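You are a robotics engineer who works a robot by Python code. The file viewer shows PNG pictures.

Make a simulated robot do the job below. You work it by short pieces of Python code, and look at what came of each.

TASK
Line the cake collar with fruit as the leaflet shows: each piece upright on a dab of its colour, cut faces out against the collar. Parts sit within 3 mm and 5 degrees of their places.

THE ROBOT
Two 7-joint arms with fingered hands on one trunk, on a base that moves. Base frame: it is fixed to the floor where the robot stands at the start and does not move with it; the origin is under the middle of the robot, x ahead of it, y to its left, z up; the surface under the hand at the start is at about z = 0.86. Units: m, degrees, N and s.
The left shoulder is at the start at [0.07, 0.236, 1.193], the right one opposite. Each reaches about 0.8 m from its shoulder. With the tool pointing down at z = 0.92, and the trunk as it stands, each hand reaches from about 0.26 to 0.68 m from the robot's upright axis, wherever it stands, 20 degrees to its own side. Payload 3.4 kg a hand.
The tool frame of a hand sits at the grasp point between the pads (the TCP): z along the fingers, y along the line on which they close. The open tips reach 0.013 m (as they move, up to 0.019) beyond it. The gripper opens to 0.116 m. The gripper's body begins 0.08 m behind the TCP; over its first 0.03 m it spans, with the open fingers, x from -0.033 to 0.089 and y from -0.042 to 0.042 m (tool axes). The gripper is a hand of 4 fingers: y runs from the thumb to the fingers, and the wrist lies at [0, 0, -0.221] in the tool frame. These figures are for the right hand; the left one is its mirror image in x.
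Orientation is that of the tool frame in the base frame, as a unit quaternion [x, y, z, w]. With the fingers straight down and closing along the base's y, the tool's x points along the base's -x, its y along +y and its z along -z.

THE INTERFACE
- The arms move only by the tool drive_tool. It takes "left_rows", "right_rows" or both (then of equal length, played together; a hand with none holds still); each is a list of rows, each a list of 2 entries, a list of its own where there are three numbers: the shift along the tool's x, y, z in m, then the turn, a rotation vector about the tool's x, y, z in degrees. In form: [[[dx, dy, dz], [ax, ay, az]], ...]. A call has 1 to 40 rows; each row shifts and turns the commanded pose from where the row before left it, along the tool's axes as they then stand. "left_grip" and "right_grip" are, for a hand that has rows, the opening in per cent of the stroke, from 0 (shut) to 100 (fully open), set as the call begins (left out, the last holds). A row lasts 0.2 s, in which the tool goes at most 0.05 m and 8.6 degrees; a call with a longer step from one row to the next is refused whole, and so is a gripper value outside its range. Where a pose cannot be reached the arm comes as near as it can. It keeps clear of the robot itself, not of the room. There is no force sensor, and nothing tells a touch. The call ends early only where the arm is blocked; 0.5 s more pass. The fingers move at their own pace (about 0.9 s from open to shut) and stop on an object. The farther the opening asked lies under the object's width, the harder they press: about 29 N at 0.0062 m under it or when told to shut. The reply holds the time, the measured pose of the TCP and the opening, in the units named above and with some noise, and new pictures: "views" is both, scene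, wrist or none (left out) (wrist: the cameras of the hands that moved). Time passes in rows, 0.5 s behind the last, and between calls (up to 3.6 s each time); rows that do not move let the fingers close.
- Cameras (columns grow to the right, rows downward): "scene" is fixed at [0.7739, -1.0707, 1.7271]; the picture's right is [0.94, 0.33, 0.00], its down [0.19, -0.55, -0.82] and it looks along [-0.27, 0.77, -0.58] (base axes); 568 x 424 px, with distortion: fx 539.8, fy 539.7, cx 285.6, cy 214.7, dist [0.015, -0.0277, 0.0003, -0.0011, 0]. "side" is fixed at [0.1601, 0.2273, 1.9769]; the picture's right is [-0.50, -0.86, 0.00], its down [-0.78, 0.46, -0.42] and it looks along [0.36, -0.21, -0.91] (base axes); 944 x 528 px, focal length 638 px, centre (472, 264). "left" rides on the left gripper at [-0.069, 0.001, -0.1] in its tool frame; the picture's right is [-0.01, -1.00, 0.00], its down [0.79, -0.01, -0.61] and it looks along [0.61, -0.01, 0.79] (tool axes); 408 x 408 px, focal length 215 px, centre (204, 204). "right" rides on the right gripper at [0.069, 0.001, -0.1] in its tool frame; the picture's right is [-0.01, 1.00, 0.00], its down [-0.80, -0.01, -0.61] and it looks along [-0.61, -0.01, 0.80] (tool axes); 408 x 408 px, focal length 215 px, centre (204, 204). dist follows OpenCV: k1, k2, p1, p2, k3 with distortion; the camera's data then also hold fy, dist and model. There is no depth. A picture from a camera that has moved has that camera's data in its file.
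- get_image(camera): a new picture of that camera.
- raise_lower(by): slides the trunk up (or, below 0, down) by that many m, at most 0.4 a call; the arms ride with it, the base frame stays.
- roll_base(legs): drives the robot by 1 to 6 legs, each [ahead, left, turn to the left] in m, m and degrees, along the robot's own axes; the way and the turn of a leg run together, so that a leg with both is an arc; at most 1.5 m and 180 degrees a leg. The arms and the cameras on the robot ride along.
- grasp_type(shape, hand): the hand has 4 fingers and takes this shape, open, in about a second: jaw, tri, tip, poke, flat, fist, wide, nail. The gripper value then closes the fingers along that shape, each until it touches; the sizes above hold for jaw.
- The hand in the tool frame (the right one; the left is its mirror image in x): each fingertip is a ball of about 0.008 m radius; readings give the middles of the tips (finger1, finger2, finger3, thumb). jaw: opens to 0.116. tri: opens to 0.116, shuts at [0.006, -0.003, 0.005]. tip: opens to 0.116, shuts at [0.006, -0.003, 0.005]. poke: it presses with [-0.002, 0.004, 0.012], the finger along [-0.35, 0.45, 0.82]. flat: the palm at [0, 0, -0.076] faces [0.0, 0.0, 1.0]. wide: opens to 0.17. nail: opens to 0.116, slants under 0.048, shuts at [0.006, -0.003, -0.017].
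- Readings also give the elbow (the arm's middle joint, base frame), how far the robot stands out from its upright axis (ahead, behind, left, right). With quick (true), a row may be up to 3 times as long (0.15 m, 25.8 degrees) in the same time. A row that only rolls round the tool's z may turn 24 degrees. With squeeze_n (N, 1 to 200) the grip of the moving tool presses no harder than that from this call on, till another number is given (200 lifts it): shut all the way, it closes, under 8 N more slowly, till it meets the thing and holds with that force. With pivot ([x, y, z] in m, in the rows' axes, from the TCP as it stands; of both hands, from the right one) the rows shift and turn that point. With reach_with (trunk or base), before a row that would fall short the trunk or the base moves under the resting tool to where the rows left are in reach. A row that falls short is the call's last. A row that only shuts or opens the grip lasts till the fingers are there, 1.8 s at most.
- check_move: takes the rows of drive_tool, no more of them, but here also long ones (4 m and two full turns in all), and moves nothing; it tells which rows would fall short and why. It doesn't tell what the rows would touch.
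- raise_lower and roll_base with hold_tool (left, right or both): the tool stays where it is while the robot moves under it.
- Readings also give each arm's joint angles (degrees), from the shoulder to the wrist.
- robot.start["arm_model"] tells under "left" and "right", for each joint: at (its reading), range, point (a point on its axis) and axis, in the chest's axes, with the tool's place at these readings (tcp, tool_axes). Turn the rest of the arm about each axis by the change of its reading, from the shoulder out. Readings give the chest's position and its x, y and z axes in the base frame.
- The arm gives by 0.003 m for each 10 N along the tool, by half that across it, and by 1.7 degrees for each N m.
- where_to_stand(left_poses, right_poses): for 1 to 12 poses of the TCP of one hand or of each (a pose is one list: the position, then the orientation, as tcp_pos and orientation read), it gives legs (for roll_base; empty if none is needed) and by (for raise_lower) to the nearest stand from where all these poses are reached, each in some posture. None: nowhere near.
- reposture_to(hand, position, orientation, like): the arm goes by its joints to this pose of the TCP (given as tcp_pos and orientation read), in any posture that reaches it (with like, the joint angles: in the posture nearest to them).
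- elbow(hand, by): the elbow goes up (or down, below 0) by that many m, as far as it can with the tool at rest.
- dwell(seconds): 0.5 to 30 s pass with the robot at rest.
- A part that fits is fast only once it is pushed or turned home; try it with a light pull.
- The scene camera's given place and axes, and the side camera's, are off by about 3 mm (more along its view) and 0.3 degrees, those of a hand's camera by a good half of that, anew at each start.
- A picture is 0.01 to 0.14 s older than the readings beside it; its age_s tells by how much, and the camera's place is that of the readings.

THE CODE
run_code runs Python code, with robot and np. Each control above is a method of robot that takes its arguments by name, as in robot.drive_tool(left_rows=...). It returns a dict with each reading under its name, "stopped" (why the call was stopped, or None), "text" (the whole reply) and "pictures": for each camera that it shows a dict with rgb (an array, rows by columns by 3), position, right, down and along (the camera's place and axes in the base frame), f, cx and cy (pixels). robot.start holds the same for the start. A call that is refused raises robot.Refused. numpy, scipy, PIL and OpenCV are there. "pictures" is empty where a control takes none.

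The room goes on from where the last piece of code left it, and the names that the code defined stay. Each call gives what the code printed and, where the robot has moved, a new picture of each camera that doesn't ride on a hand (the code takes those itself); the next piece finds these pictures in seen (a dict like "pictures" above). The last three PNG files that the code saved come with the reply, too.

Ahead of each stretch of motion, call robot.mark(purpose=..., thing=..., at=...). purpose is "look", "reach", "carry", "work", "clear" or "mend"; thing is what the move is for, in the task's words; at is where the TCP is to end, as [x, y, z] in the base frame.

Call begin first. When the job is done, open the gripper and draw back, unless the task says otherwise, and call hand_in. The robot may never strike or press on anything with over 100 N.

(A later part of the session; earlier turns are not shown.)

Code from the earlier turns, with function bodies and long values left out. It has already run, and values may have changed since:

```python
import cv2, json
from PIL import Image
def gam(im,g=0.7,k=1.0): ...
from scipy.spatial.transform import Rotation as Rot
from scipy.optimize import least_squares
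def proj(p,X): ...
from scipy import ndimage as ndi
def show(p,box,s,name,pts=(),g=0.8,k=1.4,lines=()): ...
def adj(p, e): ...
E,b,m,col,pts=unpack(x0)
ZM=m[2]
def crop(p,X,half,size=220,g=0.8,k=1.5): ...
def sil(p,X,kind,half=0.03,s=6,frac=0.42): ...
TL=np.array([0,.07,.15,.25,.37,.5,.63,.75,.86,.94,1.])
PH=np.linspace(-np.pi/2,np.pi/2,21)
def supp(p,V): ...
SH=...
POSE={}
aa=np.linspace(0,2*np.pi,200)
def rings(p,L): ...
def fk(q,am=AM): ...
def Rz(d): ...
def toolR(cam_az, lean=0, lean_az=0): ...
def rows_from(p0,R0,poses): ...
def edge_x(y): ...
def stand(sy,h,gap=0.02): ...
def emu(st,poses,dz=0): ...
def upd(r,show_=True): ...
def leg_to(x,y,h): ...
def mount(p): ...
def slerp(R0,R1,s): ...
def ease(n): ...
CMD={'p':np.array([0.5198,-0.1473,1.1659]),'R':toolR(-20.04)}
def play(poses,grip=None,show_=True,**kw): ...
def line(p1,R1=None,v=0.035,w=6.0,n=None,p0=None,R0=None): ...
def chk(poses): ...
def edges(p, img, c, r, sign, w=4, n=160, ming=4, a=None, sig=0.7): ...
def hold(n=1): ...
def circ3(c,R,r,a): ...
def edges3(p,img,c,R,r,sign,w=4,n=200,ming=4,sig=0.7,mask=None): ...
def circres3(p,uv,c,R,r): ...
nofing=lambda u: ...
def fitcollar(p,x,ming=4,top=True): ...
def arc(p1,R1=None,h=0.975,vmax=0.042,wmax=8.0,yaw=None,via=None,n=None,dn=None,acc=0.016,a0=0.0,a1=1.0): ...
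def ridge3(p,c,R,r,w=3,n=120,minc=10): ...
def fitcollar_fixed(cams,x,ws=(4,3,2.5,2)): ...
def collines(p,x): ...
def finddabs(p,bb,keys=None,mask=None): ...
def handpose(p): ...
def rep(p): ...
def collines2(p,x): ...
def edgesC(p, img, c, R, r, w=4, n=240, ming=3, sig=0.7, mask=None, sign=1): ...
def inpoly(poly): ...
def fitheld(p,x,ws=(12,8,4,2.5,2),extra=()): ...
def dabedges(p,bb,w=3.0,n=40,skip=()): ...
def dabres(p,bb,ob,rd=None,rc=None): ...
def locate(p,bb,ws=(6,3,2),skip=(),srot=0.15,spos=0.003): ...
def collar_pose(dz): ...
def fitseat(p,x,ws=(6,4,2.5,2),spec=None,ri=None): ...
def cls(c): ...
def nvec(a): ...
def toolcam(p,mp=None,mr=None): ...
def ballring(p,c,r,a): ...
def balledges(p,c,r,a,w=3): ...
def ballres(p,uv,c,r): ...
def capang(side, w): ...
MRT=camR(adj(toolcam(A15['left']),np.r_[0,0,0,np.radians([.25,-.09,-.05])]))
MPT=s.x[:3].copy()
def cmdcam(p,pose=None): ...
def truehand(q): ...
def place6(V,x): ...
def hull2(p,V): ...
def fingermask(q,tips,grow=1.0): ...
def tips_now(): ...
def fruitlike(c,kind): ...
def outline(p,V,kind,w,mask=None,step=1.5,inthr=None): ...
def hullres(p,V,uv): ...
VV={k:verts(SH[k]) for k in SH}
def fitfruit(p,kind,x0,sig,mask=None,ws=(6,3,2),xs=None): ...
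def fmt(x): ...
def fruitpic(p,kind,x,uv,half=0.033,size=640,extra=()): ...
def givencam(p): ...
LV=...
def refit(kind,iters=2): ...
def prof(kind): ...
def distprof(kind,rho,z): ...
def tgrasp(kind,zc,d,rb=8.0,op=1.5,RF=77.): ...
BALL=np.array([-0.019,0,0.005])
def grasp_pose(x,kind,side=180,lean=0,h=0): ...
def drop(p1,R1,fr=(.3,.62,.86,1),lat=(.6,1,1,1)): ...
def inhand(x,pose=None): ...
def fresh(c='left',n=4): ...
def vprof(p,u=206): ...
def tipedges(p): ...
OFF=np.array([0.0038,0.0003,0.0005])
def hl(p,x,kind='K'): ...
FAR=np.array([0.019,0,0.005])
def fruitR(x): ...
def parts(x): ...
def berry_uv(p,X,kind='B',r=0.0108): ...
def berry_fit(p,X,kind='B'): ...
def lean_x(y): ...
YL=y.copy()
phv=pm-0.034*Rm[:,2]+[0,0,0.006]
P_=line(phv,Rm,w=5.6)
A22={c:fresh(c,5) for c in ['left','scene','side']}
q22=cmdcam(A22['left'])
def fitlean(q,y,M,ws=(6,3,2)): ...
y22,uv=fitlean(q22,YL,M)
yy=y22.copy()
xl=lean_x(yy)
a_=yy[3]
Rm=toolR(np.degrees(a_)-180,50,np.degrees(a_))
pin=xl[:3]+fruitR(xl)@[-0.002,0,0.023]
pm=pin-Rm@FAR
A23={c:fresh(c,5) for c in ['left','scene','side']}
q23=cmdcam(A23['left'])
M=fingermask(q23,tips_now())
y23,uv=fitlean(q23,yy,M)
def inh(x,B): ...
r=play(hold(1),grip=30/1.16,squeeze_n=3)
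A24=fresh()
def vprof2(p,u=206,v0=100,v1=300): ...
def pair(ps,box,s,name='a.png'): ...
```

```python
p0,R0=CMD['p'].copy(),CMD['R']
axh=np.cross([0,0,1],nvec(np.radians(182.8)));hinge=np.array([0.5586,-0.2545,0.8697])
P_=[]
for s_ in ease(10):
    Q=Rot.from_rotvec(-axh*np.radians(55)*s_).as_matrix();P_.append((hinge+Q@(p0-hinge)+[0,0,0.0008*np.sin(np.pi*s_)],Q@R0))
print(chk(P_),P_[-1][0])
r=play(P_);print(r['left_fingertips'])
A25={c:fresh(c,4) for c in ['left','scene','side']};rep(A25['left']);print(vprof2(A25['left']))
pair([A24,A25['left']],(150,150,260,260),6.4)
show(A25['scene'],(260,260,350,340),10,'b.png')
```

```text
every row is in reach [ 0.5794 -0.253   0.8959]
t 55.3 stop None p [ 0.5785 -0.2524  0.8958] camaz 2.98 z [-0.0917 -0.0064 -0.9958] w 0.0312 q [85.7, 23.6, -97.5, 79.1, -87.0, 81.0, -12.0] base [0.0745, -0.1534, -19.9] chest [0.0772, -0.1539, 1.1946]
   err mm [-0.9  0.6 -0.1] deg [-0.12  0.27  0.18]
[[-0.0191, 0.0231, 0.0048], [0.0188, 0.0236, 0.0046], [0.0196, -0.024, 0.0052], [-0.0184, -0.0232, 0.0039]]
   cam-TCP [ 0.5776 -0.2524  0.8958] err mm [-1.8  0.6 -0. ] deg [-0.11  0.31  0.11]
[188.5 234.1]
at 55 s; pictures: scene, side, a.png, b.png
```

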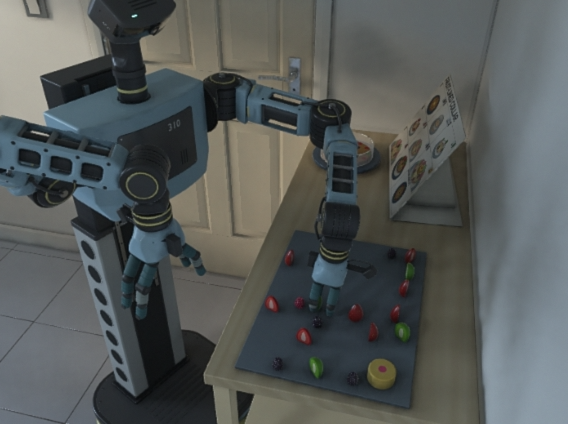

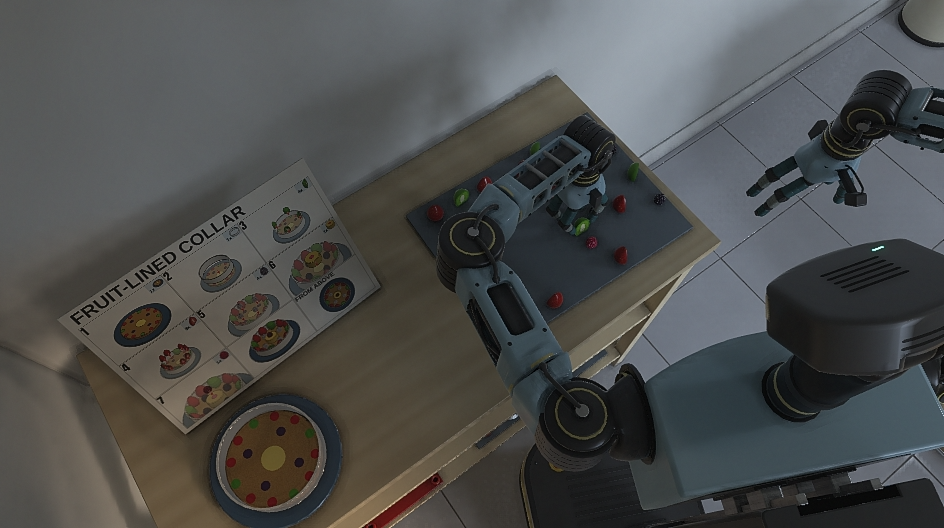

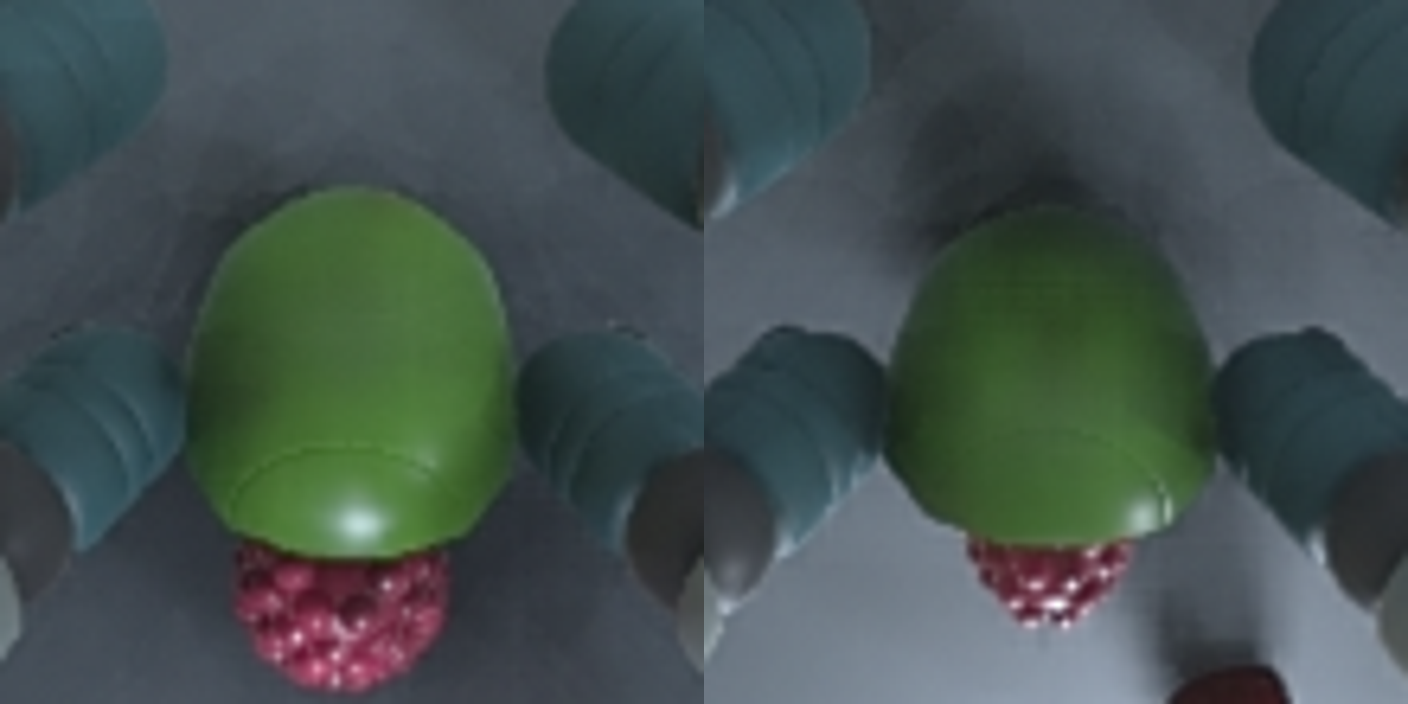

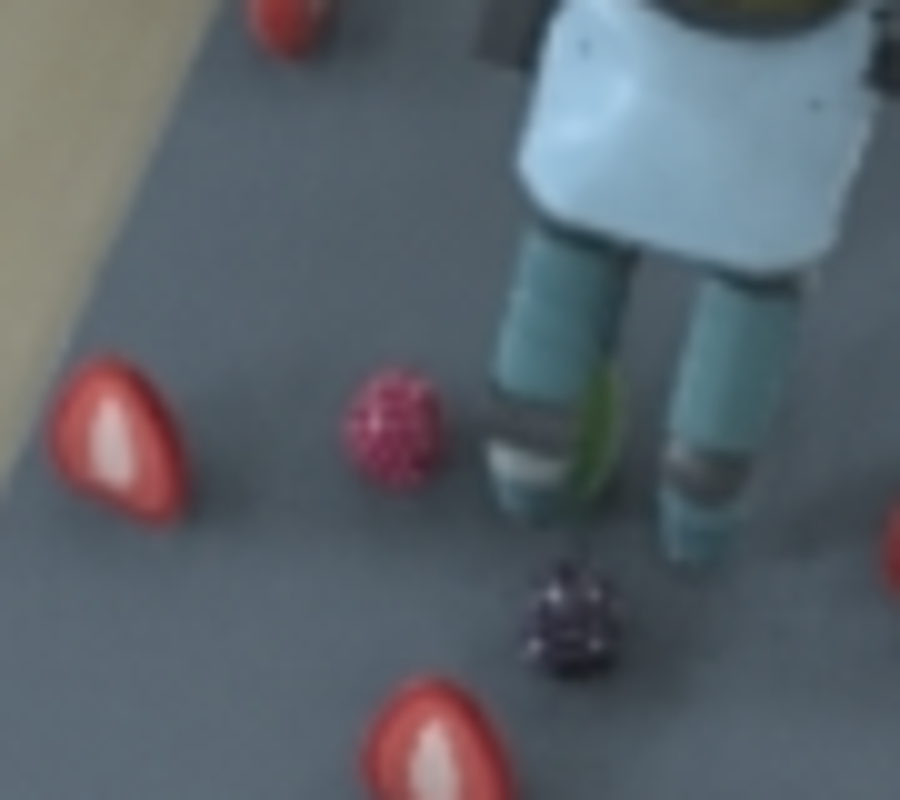

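```python
q25=cmdcam(A25['left']);M=fingermask(q25,tips_now(),grow=0.3)
for t0 in (-20,-10,0,8):
    xi=lean_x(np.r_[0.5586,-0.2545,0.8697,np.radians(182.8),np.radians(t0)]);xi[:3]=CMD['p']+CMD['R']@FAR-fruitR(xi)@[-.001,0,.0225]
    x6,e,uv,sd=fitfruit(q25,'K',xi,[.003,.003,.003,.05,.03,.2],M,ws=(5,3,2));print(t0,fmt(x6),round(e,2),len(uv),inh(x6,FAR),fmt(sd))
ps_,pd_,pr_=[adj(p,E[c]) for c,p in [('scene',A25['scene']),('side',A25['side']),('right',fresh('right',6))]]
ims=[fruitpic(q25,'K',x6,uv,.04,460)]+[fruitpic(p,'K',x6-np.r_[OFF,0,0,0],[],.04,460) for p in (pd_,pr_)]
ims2=[crop(p,x6[:3]+[0,0,.02]-.006*nvec(x6[3])-o,.04,460)[0] for p,o in ((q25,0),(pd_,OFF),(pr_,OFF))]
Image.fromarray(np.vstack([np.hstack(ims),np.hstack(ims2)])).save('a.png')
```

```text
numpy/_core/fromnumeric.py:3860: RuntimeWarning: Mean of empty slice.
  return _methods._mean(a, axis=axis, dtype=dtype,
numpy/_core/_methods.py:144: RuntimeWarning: invalid value encountered in scalar divide
  ret = ret.dtype.type(ret / rcount)
-20 [ 551.4 -254.3  871.7] yaw 182.8 tilt [-1. 20.] nan 0 [-1.  -0.  22.5] [3. 3. 3.] yaw 2.9 tilt [ 1.7 11.5]
-10 [ 555.1 -254.2  870.5] yaw 182.8 tilt [-0.5 10. ] nan 0 [-1.  -0.  22.5] [3. 3. 3.] yaw 2.9 tilt [ 1.7 11.5]
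0 [ 559. -254.  870.] yaw 182.8 tilt [0. 0.] nan 0 [-1.  -0.  22.5] [3. 3. 3.] yaw 2.9 tilt [ 1.7 11.5]
8 [ 562.2 -253.8  870.1] yaw 182.8 tilt [ 0.4 -8. ] nan 0 [-1.   0.  22.5] [3. 3. 3.] yaw 2.9 tilt [ 1.7 11.5]
at 55 s; pictures: a.png
```

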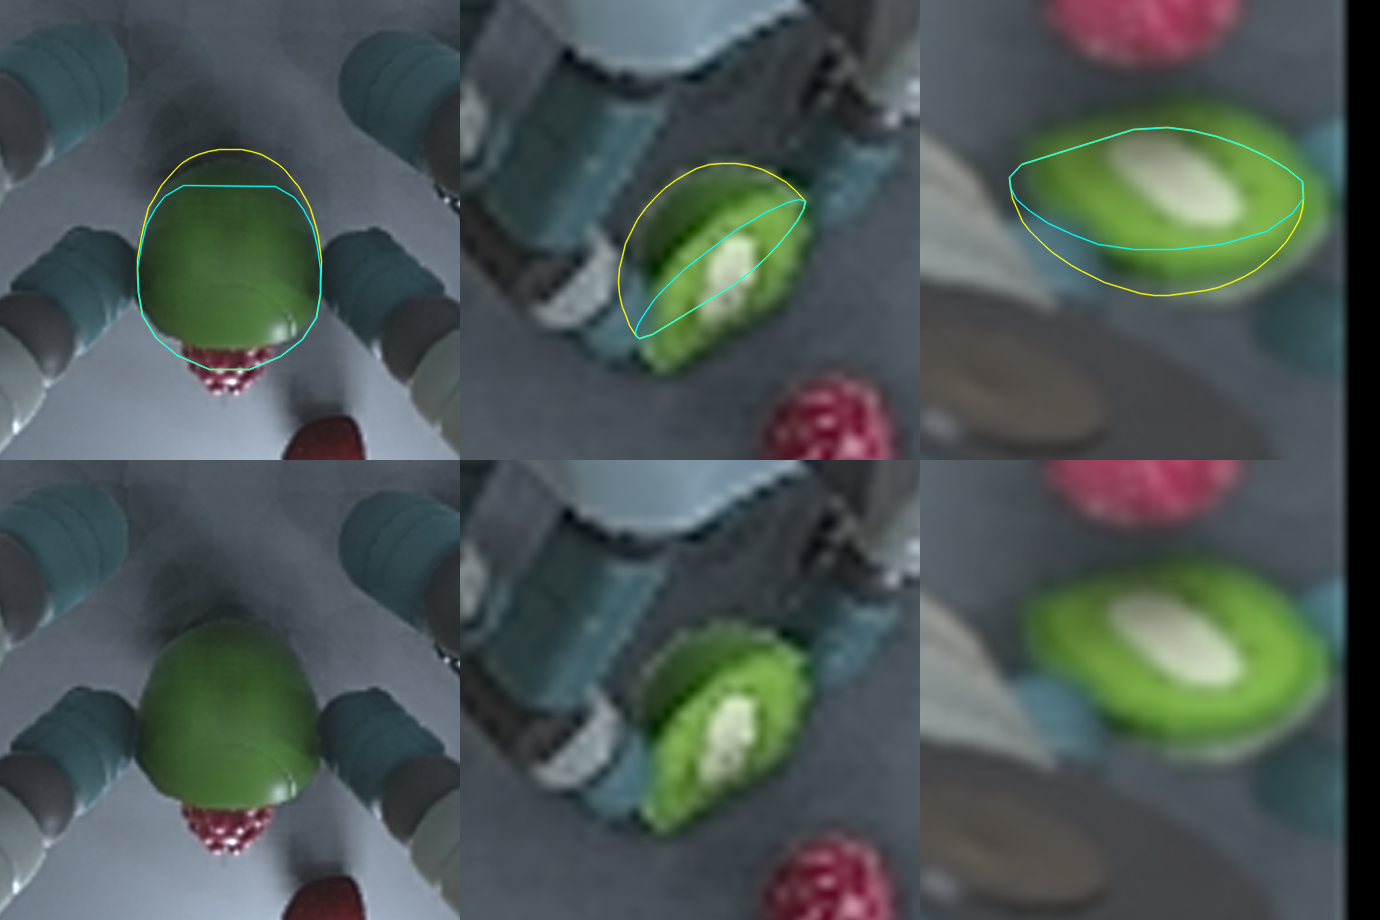

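```python
M=fingermask(q25,tips_now(),grow=0.5)
c_=CMD['p']+CMD['R']@FAR-OFF
hs,hr=sil(pd_,c_+[.004,0,0],'K'),sil(pr_,c_+[.004,0,0],'K')
for t0 in (-15,-5):
    xi=lean_x(np.r_[0.5586,-0.2545,0.8697,np.radians(182.8),np.radians(t0)]);xi[:3]=CMD['p']+CMD['R']@FAR-fruitR(xi)@[-.001,0,.0225]
    x6,e,uv,sd=fitfruit(q25,'K',xi,[.003,.003,.003,.05,.03,.2],M,ws=(5,3,2));print(t0,fmt(x6),round(e,2),len(uv),inh(x6,FAR),fmt(sd))
def f(z):
    W=place6(VV['K'],z[:6]);return np.r_[hullres(q25,W,uv)/.6,(supp(pd_,W-z[6:])+.16-hs)/.5,(supp(pr_,W-z[6:])+.25-hr)/1.,(z[6:]-OFF)/.001]
s=least_squares(f,np.r_[x6,OFF],loss='soft_l1',x_scale=[.001]*3+[.02]*3+[.001]*3);x7=s.x[:6];print(fmt(x7),s.x[6:]*1000,inh(x7,FAR),'lowest',place6(VV['K'],x7)[:,2].min())
ims=[fruitpic(q25,'K',x7,uv,.04,460)]+[fruitpic(p,'K',x7-np.r_[s.x[6:],0,0,0],[],.04,460) for p in (pd_,pr_)]
Image.fromarray(np.hstack(ims)).save('a.png')
```

```text
-15 [ 555.1 -253.5  869.2] yaw 182.4 tilt [1.1 7.1] 0.22 46 [-2.   0.1 23.7] [0.5 0.4 0.8] yaw 1.2 tilt [1.1 1. ]
-5 [ 555.1 -253.5  869.2] yaw 182.6 tilt [1.3 7. ] 0.22 46 [-2.1  0.  23.8] [0.5 0.4 0.8] yaw 1.3 tilt [1.1 1. ]
[ 555.  -253.5  868.8] yaw 182.6 tilt [1.2 6.5] [ 5.4509 -0.8218 -3.9486] [-2.4  0.  24.2] lowest 0.8677302650389651
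at 55 s; pictures: a.png
```

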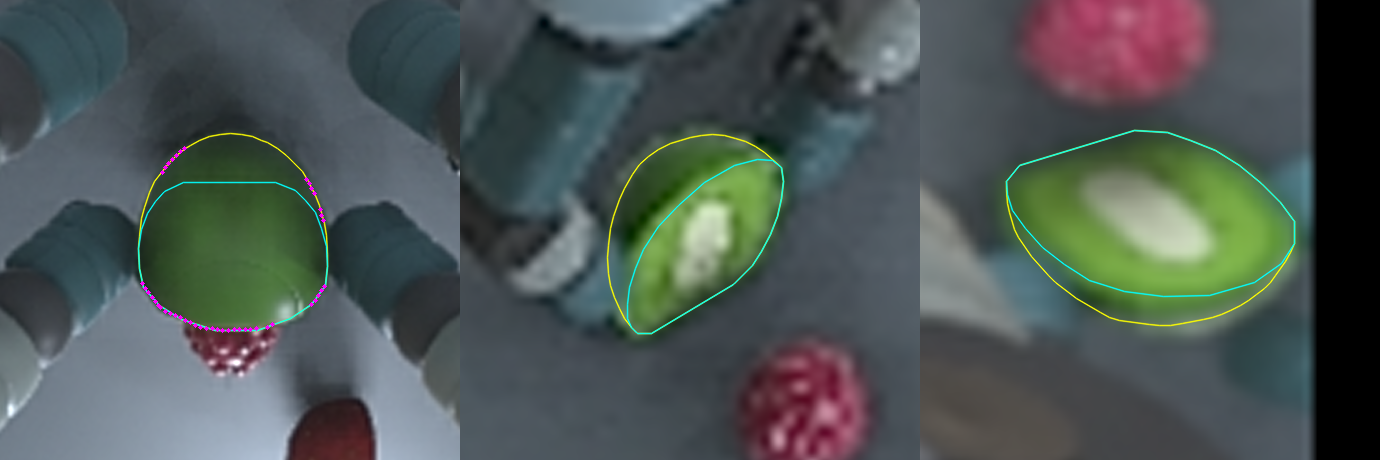

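```python
pa=fresh('left',12)
r=upd(robot.dwell(seconds=2));print(r['left_fingertips'])
pb=fresh('left',12)
def shift(pa,pb,box):
    x0,y0,x1,y1=box;A_=pa['f32'].mean(2);B_=pb['f32'].mean(2);yy,xx=np.mgrid[y0:y1,x0:x1]
    s=least_squares(lambda d:(ndi.map_coordinates(B_,[yy+d[1],xx+d[0]],order=3)*d[2]+d[3]-A_[y0:y1,x0:x1]).ravel(),[0.05,0.05,1,0]);return s.x[:2].round(3)
print('apex',shift(pa,pb,(182,222,228,240)),'bottom',shift(pa,pb,(188,180,222,198)),'f2',shift(pa,pb,(160,198,178,225)),'f3',shift(pa,pb,(232,198,250,225)),'near',shift(pa,pb,(150,140,182,178)))
pair([pa,pb],(150,150,260,260),6.4)
```

```text
t 57.3 stop None p [ 0.5785 -0.2524  0.8958] camaz 2.98 z [-0.0897 -0.0063 -0.9959] w 0.0316 q [85.7, 23.6, -97.5, 79.2, -87.1, 80.9, -11.9] base [0.0745, -0.1534, -19.9] chest [0.0771, -0.154, 1.1946]
[[-0.0191, 0.0231, 0.0048], [0.0188, 0.0236, 0.0046], [0.0196, -0.024, 0.0052], [-0.0184, -0.0232, 0.0039]]
apex [0.07  0.085] bottom [0.032 0.422] f2 [0.45  0.004] f3 [0.339 0.227] near [0.051 0.049]
at 57 s; pictures: scene, side, a.png
```

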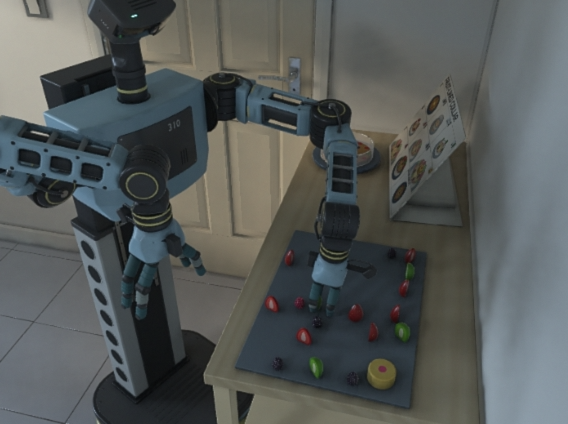

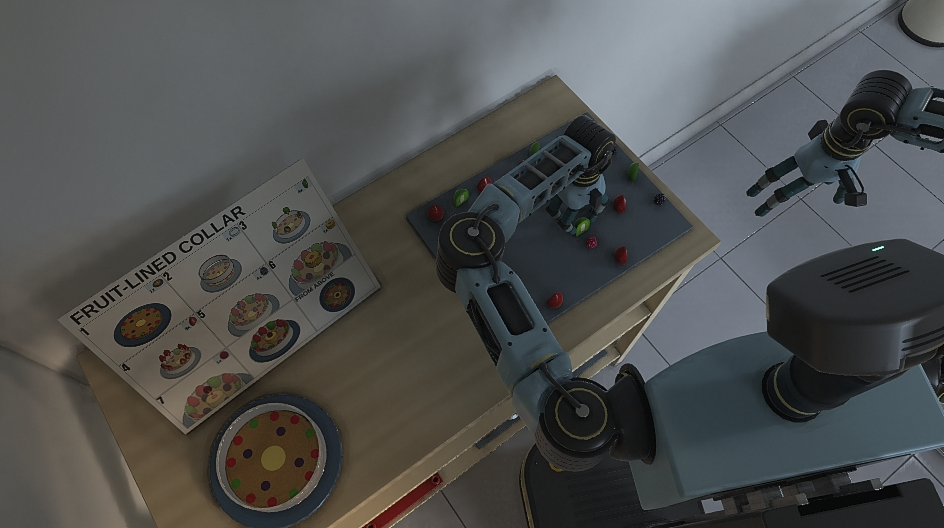

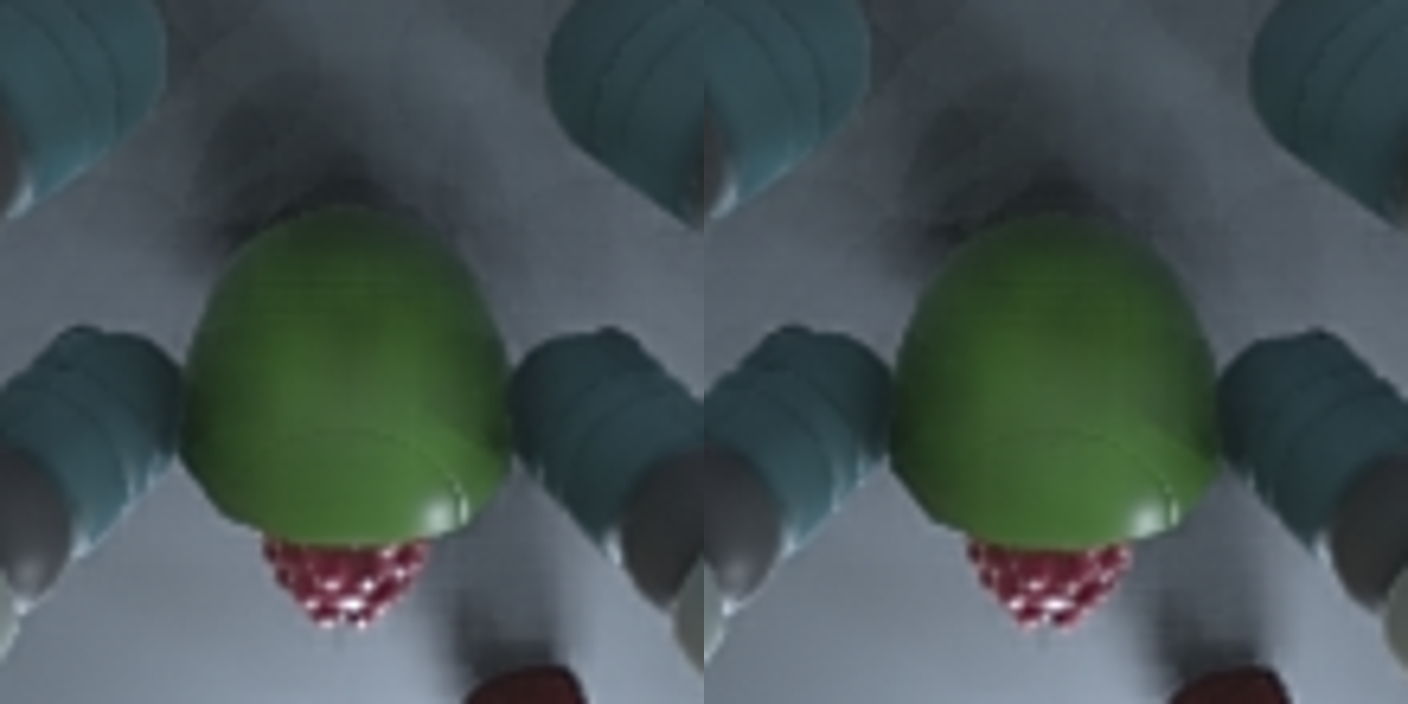

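```python
p0=CMD['p'].copy();nv=nvec(np.radians(182.6))
r=play([(p0+nv*0.0029*s_-[0,0,0.0009*s_],CMD['R']) for s_ in (.35,.75,1)],show_=False)
pa=fresh('left',3)
r=play(hold(1),grip=40/1.16);print(r['left_fingertips'])
A26={c:fresh(c,5) for c in ['left','scene','side']};q26=cmdcam(A26['left']);rep(A26['left']);M=fingermask(q26,tips_now(),grow=0.5)
x8,e,uv,sd=fitfruit(q26,'K',[.555,-.2535,.869,np.radians(182.6),0,0],[.004,.004,.002,.1,.002,.002],M);print(fmt(x8),round(e,2),len(uv),inh(x8,FAR),fmt(sd))
pair([pa,A26['left']],(150,150,260,260),6.4)
pd_=adj(A26['side'],E['side'])
Image.fromarray(np.hstack([fruitpic(q26,'K',x8,uv,.04,600),fruitpic(pd_,'K',x8-np.r_[OFF,0,0,0],[],.04,600)])).save('b.png')
```

```text
t 59.2 stop None p [ 0.5763 -0.2519  0.8947] camaz 2.98 z [-0.0897 -0.0063 -0.9959] w 0.0391 q [85.7, 23.7, -97.6, 79.7, -87.2, 80.8, -11.5] base [0.0745, -0.1534, -19.9] chest [0.0771, -0.154, 1.1946]
   err mm [-0.2  1.2 -0.3] deg [-0.12  0.16  0.18]
[[-0.0194, 0.0279, 0.0044], [0.0194, 0.028, 0.0053], [0.0188, -0.0281, 0.0052], [-0.0196, -0.0279, 0.0046]]
   cam-TCP [ 0.5762 -0.2514  0.8945] err mm [-0.3  1.7 -0.5] deg [-0.15  0.19  0.16]
[ 553.8 -254.   868.3] yaw 181.9 tilt [ 0. -0.] 0.32 89 [-3.3  0.2 23.4] [0.3 0.1 0.3] yaw 1.3 tilt [0.1 0.1]
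at 59 s; pictures: scene, side, a.png, b.png
```

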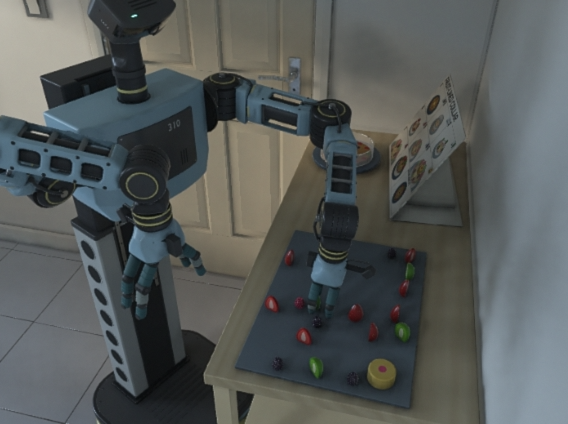

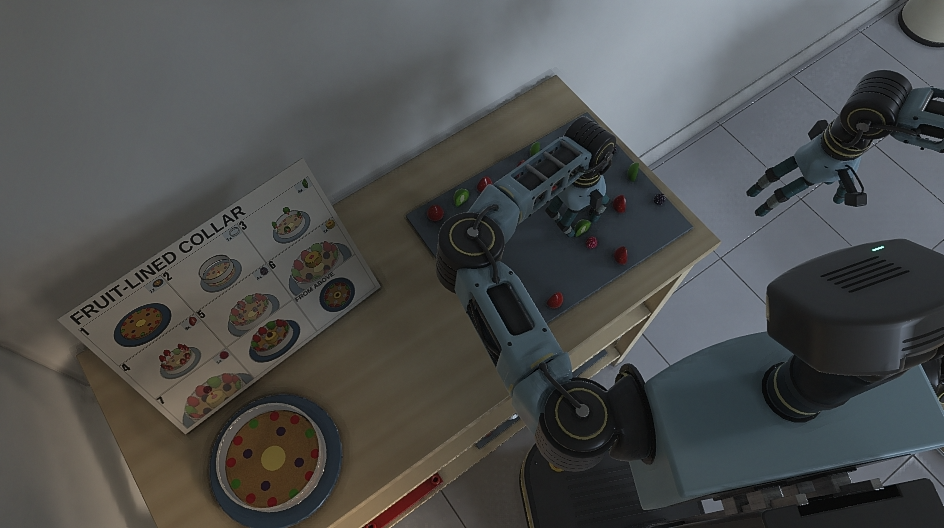

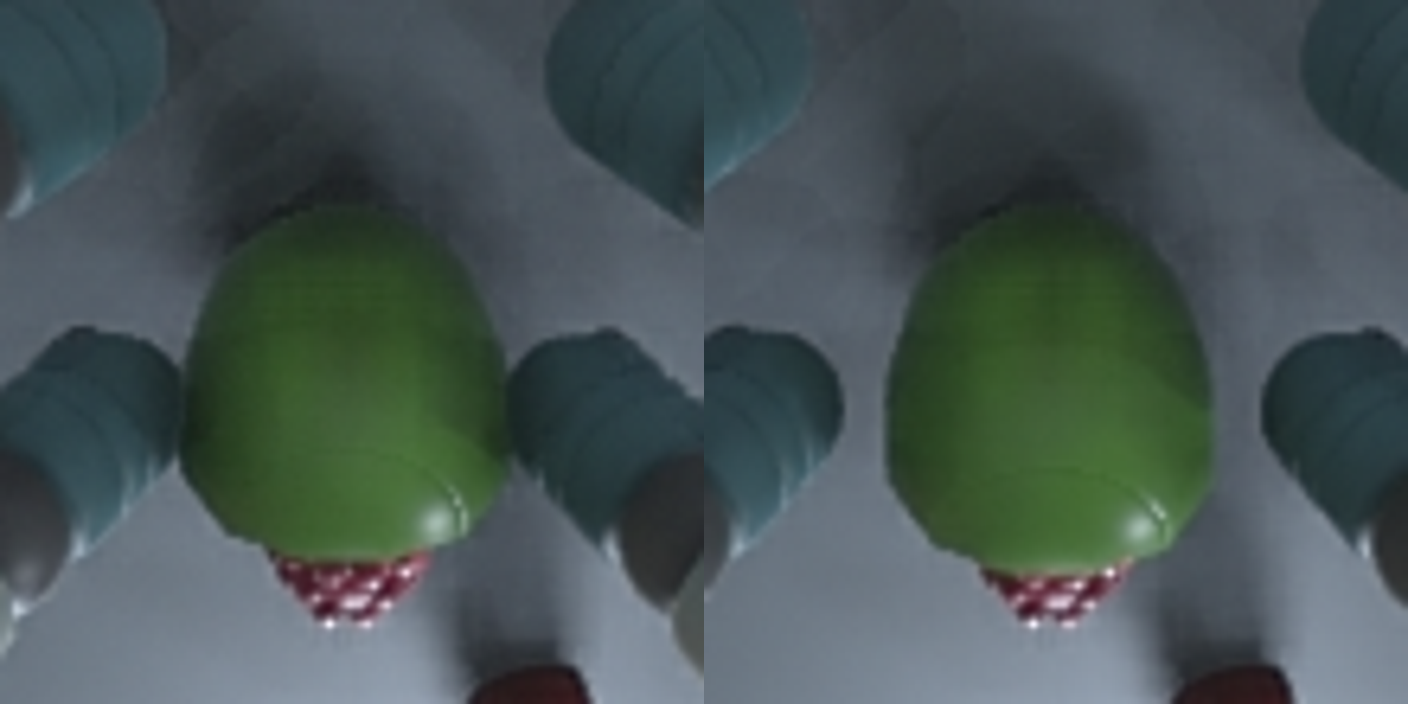

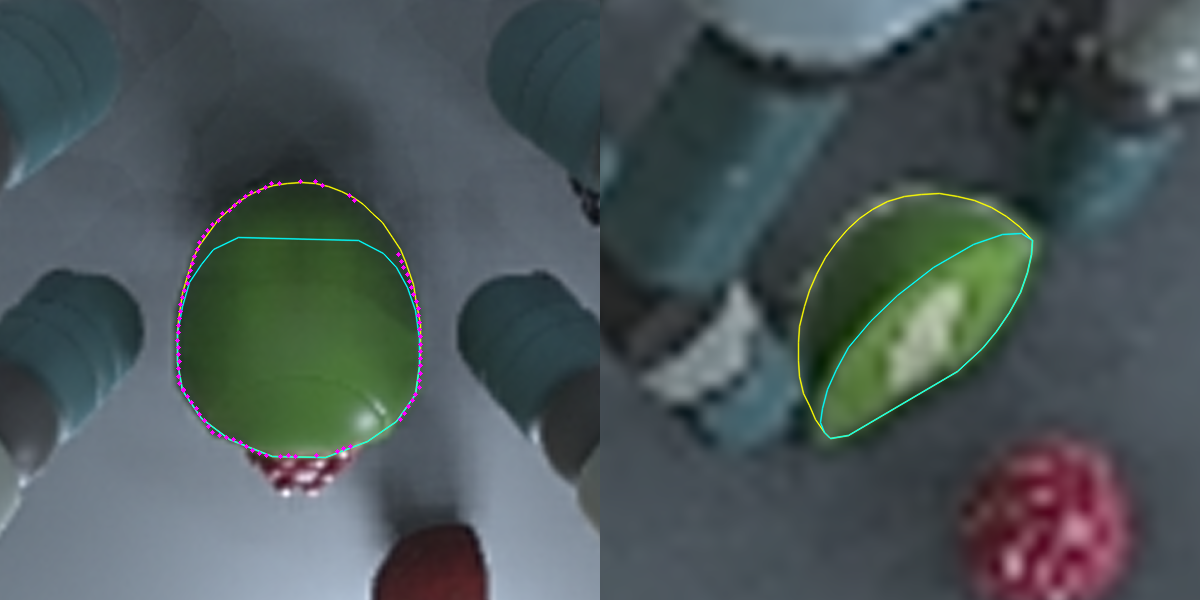

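```python
def faceview(p,x,name=None,s=16,plane=0.0):
    t=np.arange(-22,22,1/s);z=np.arange(48,-3,-1/s);T_,Z_=np.meshgrid(t,z)
    X=np.stack([np.full(T_.shape,plane),T_,Z_],-1).reshape(-1,3)/1000@fruitR(x).T+x[:3];uv=proj(p,X).reshape(*T_.shape,2).astype(np.float32)
    im=gam(cv2.remap(p['f32'],uv[...,0]-.5,uv[...,1]-.5,cv2.INTER_CUBIC).clip(0,255),.8,1.6)
    for zz in range(0,48,5): cv2.line(im,(0,int((48-zz)*s)),(14,int((48-zz)*s)),(255,255,255),1);cv2.putText(im,str(zz),(16,int((48-zz)*s)+4),0,.4,(255,255,255),1)
    for tt in range(-20,21,5): cv2.line(im,(int((tt+22)*s),0),(int((tt+22)*s),14),(255,255,255),1)
    return im
def addprof(im,kind,s=16):
    w=SH[kind][2:]*1000;z=TL*SH[kind][0]*1000
    for sg in(-1,1):
        for w_,z_ in zip(w,z): cv2.circle(im,(int((sg*w_+22)*s),int((48-z_)*s)),2,(255,255,0),-1)
    return im
xs6=np.r_[POSE['S6'][:2],ZM,POSE['S6'][2],0,0];q3=dict(LV['A5'][0]);q3['position']=q3['position']+[-.0003,0,.0015]
Image.fromarray(np.hstack([addprof(faceview(q26,x8),'K'),addprof(faceview(q3,xs6),'S')])).save('a.png')
```

```text
at 59 s; pictures: a.png
```

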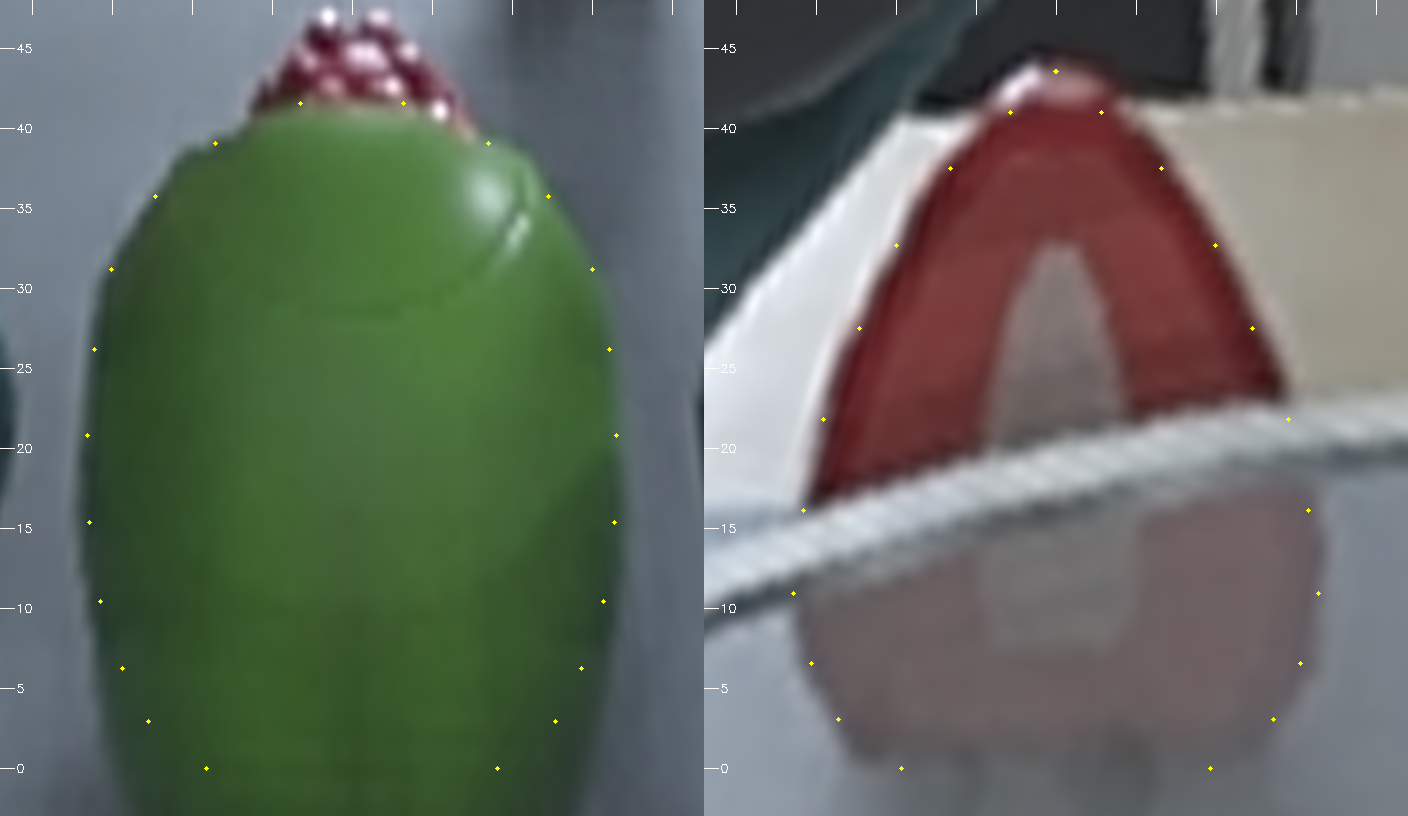

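```python
def grasp_pose(x,zc,d,B,side=180,lean=0,h=0):
    a=np.degrees(x[3]);R=toolR(a+side,lean,a+180)
    return x[:3]+[0,0,zc+h]-d*nvec(x[3])-R@B,R
x8[2]=0.8688;x8[0]+=0.0004
pg,Rg=grasp_pose(x8,0.037,0.0028,FAR)
robot.mark(purpose='reach',thing='kiwi half',at=list(map(float,pg)))
r=play(line(pg,Rg,n=3),grip=36/1.16)
A27=fresh();q27=cmdcam(A27);rep(A27)
x9,e,uv,sd=fitfruit(q27,'K',x8,[.004,.004,.001,.1,.002,.002],fingermask(q27,tips_now(),grow=0.5));print(fmt(x9),round(e,2),len(uv),inh(x9,FAR))
Image.fromarray(fruitpic(q27,'K',x9,uv,.04,700)).save('a.png')
```

```text
t 60.3 stop None p [ 0.5755 -0.2528  0.9111] camaz 2.06 z [ 0.002  0.    -1.   ] w 0.0348 q [88.4, 24.8, -98.4, 85.4, -91.0, 80.7, -7.2] base [0.0745, -0.1534, -19.9] chest [0.077, -0.1541, 1.1946]
   err mm [-0.5  0.4  0.3] deg [ 0.   -0.11  0.15]
   cam-TCP [ 0.5776 -0.2531  0.9105] err mm [ 1.6  0.1 -0.3] deg [ 0.2  -0.07  0.17]
[ 553.9 -253.5  869.3] yaw 182.4 tilt [0. 0.] 0.24 95 [-3.1  0.5 36.5]
at 60 s; pictures: scene, side, a.png
```

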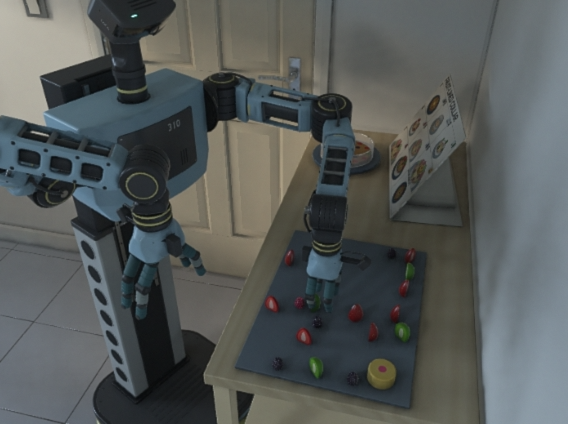

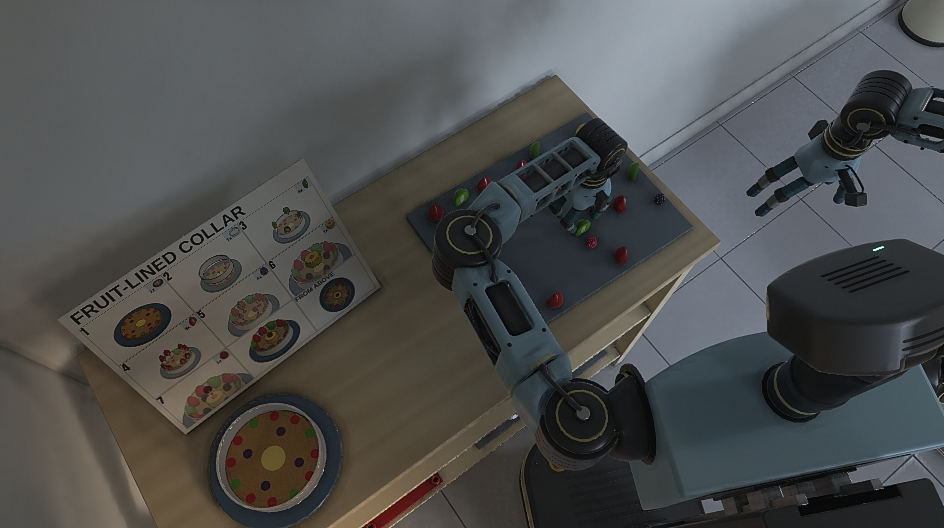

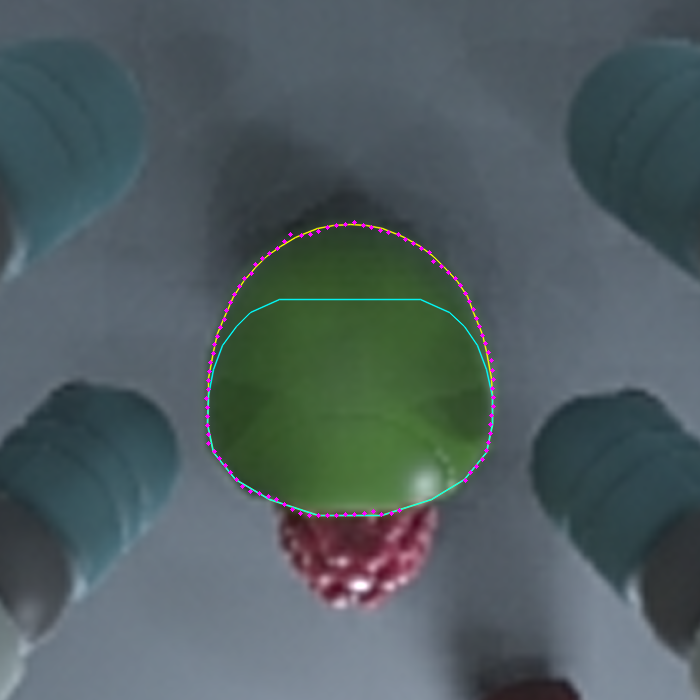

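```python
def gapfit(p,B,t0,w=(4,2.5)):
    # tool y and z of the two tips of one pair, from their outlines
    q=toolcam(p,MPT,MRT);o=[]
    for sy in (1,-1):
        c=np.array([B[0],sy*t0,.005]);a=np.radians(np.linspace(-60,25,20));a=a if sy>0 else np.pi-a
        for w_ in w:
            img=ndi.gaussian_filter(p['f32'],(.5,.5,0));u=ballring(q,c,.0077,a);nn=u-proj(q,c);nn/=np.linalg.norm(nn,axis=1,keepdims=True);s=np.arange(-w_,w_+.01,.1)
            pr=np.stack([ndi.map_coordinates(img[...,j],[u[:,1,None]+nn[:,1,None]*s-.5,u[:,0,None]+nn[:,0,None]*s-.5],order=3) for j in range(3)],-1)
            L=(pr[...,2]-pr[...,0])/(pr.sum(2)+12);k=(-np.gradient(L,axis=1)).argmax(1);uv=u+nn*s[k][:,None]
            z=least_squares(lambda z:np.r_[ballres(q,uv,np.r_[B[0],z],.0077),(z[1]-.005)/.003],c[1:],loss='soft_l1',f_scale=.3,x_scale=.001).x;c=np.r_[B[0],z]
        o.append(c[1:]*1000)
    return np.round(o,2).tolist()
print('open',gapfit(A27,FAR,.0262),gapfit(A27,BALL,.0262))
p1=CMD['p']+0.0005*CMD['R'][:,1]
r=play([(p1,CMD['R'])],show_=False)
r=play(hold(1),grip=23/1.16);print(r['left_fingertips'])
A28=fresh();print(gapfit(A28,FAR,.0205),gapfit(A28,BALL,.0197),vprof2(A27),vprof2(A28))
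pair([A27,A28],(150,135,260,245),6.4)
```

```text
open [[26.46, 5.05], [-26.51, 4.49]] [[26.76, 4.92], [-26.16, 4.94]]
t 62.1 stop None p [ 0.5765 -0.2523  0.9112] camaz 2.06 z [ 0.002  0.    -1.   ] w 0.0222 q [88.4, 24.9, -98.4, 85.6, -90.9, 80.8, -7.1] base [0.0745, -0.1534, -19.9] chest [0.0771, -0.154, 1.1946]
   err mm [0.5 0.4 0.4] deg [ 0.   -0.11  0.15]
[[-0.0189, 0.0194, 0.0049], [0.0181, 0.02, 0.005], [0.0182, -0.0197, 0.0035], [-0.0195, -0.0185, 0.0052]]
[[19.12, 4.4], [-19.73, 4.42]] [[19.84, 4.8], [-18.99, 4.59]] [176.96 221.  ] [175.65 220.27]
at 62 s; pictures: scene, side, a.png
```

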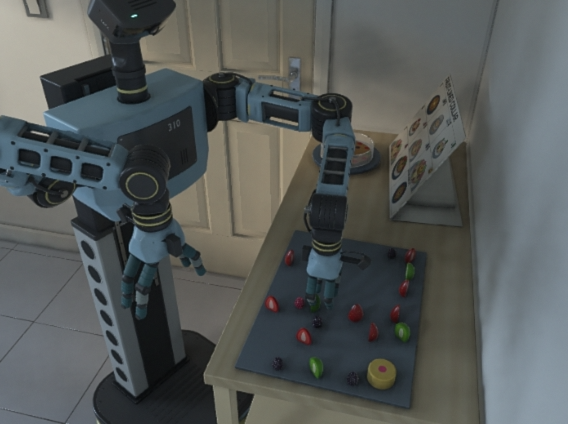

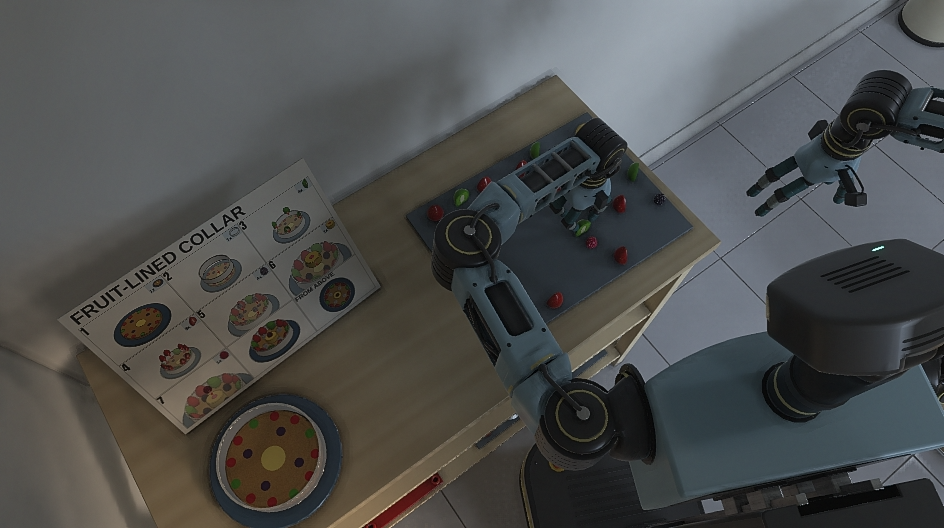

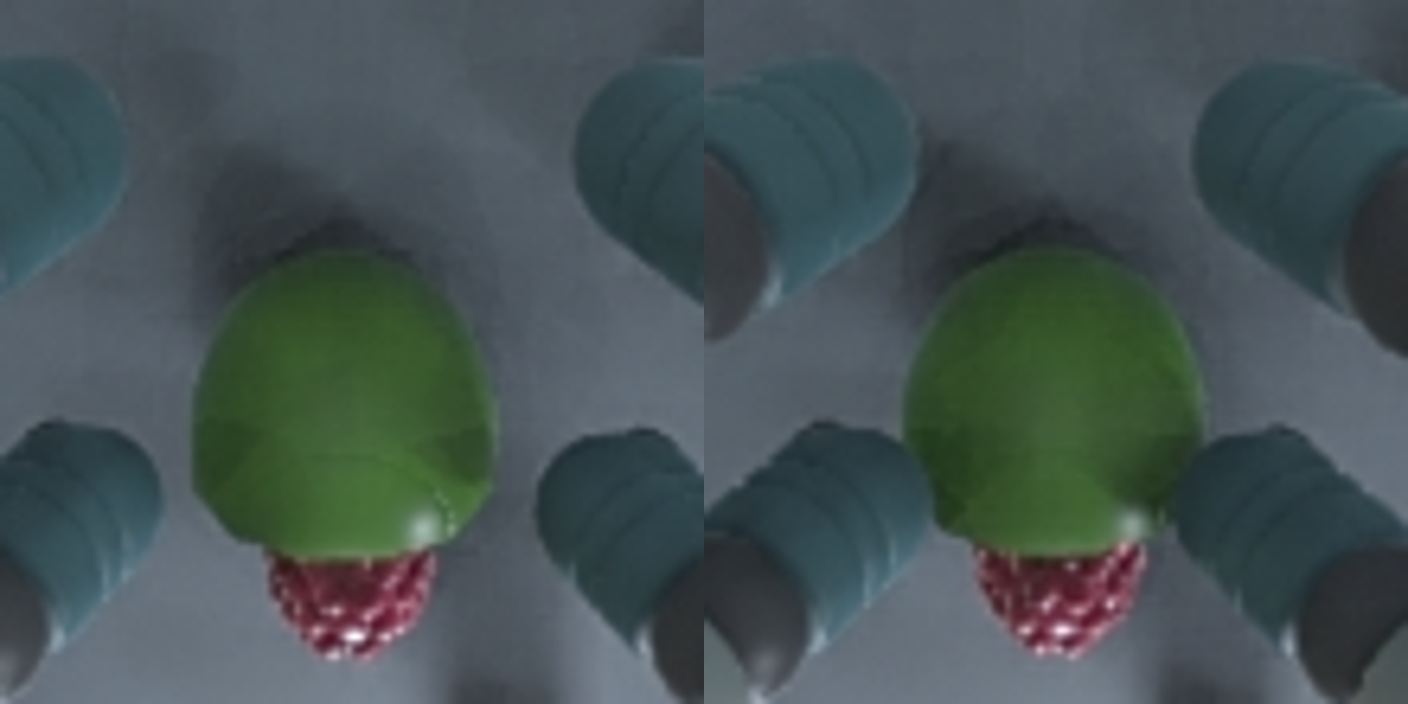

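```python
B28={c:adj(fresh(c,16),E[c]) for c in ['scene','side','right']}
ims=[];ims2=[]
for c,p in B28.items():
    xx=x9-np.r_[OFF,0,0,0];ctr=xx[:3]+[0.008,0,.026]
    im,tf=crop(p,ctr,.045,470,k=1.7);ims2.append(im.copy());W=place6(VV['K'],xx)
    U=tf(proj(p,W)).reshape(-1,len(PH),2);cv2.polylines(im,[np.int32(np.r_[U[:,0],U[::-1,-1]])],True,(0,255,255),1,cv2.LINE_AA)
    cv2.polylines(im,[np.int32(tf(hull2(p,W)[0]))],True,(255,255,0),1,cv2.LINE_AA)
    for sx in(-1,1):
        for sy in(-1,1):
            cv2.polylines(im,[np.int32(tf(ballring(p,CMD['p']+CMD['R']@[sx*.019,sy*.0194,.0047]-OFF,.0078,aa)))],True,(255,0,255),1,cv2.LINE_AA)
    for k in ('rasp','B1'): cv2.polylines(im,[np.int32(tf(ballring(p,pts[k],.0106,aa)))],True,(255,255,255),1,cv2.LINE_AA)
    ims.append(im)
Image.fromarray(np.vstack([np.hstack(ims),np.hstack(ims2)])).save('a.png')
```

```text
at 62 s; pictures: a.png
```

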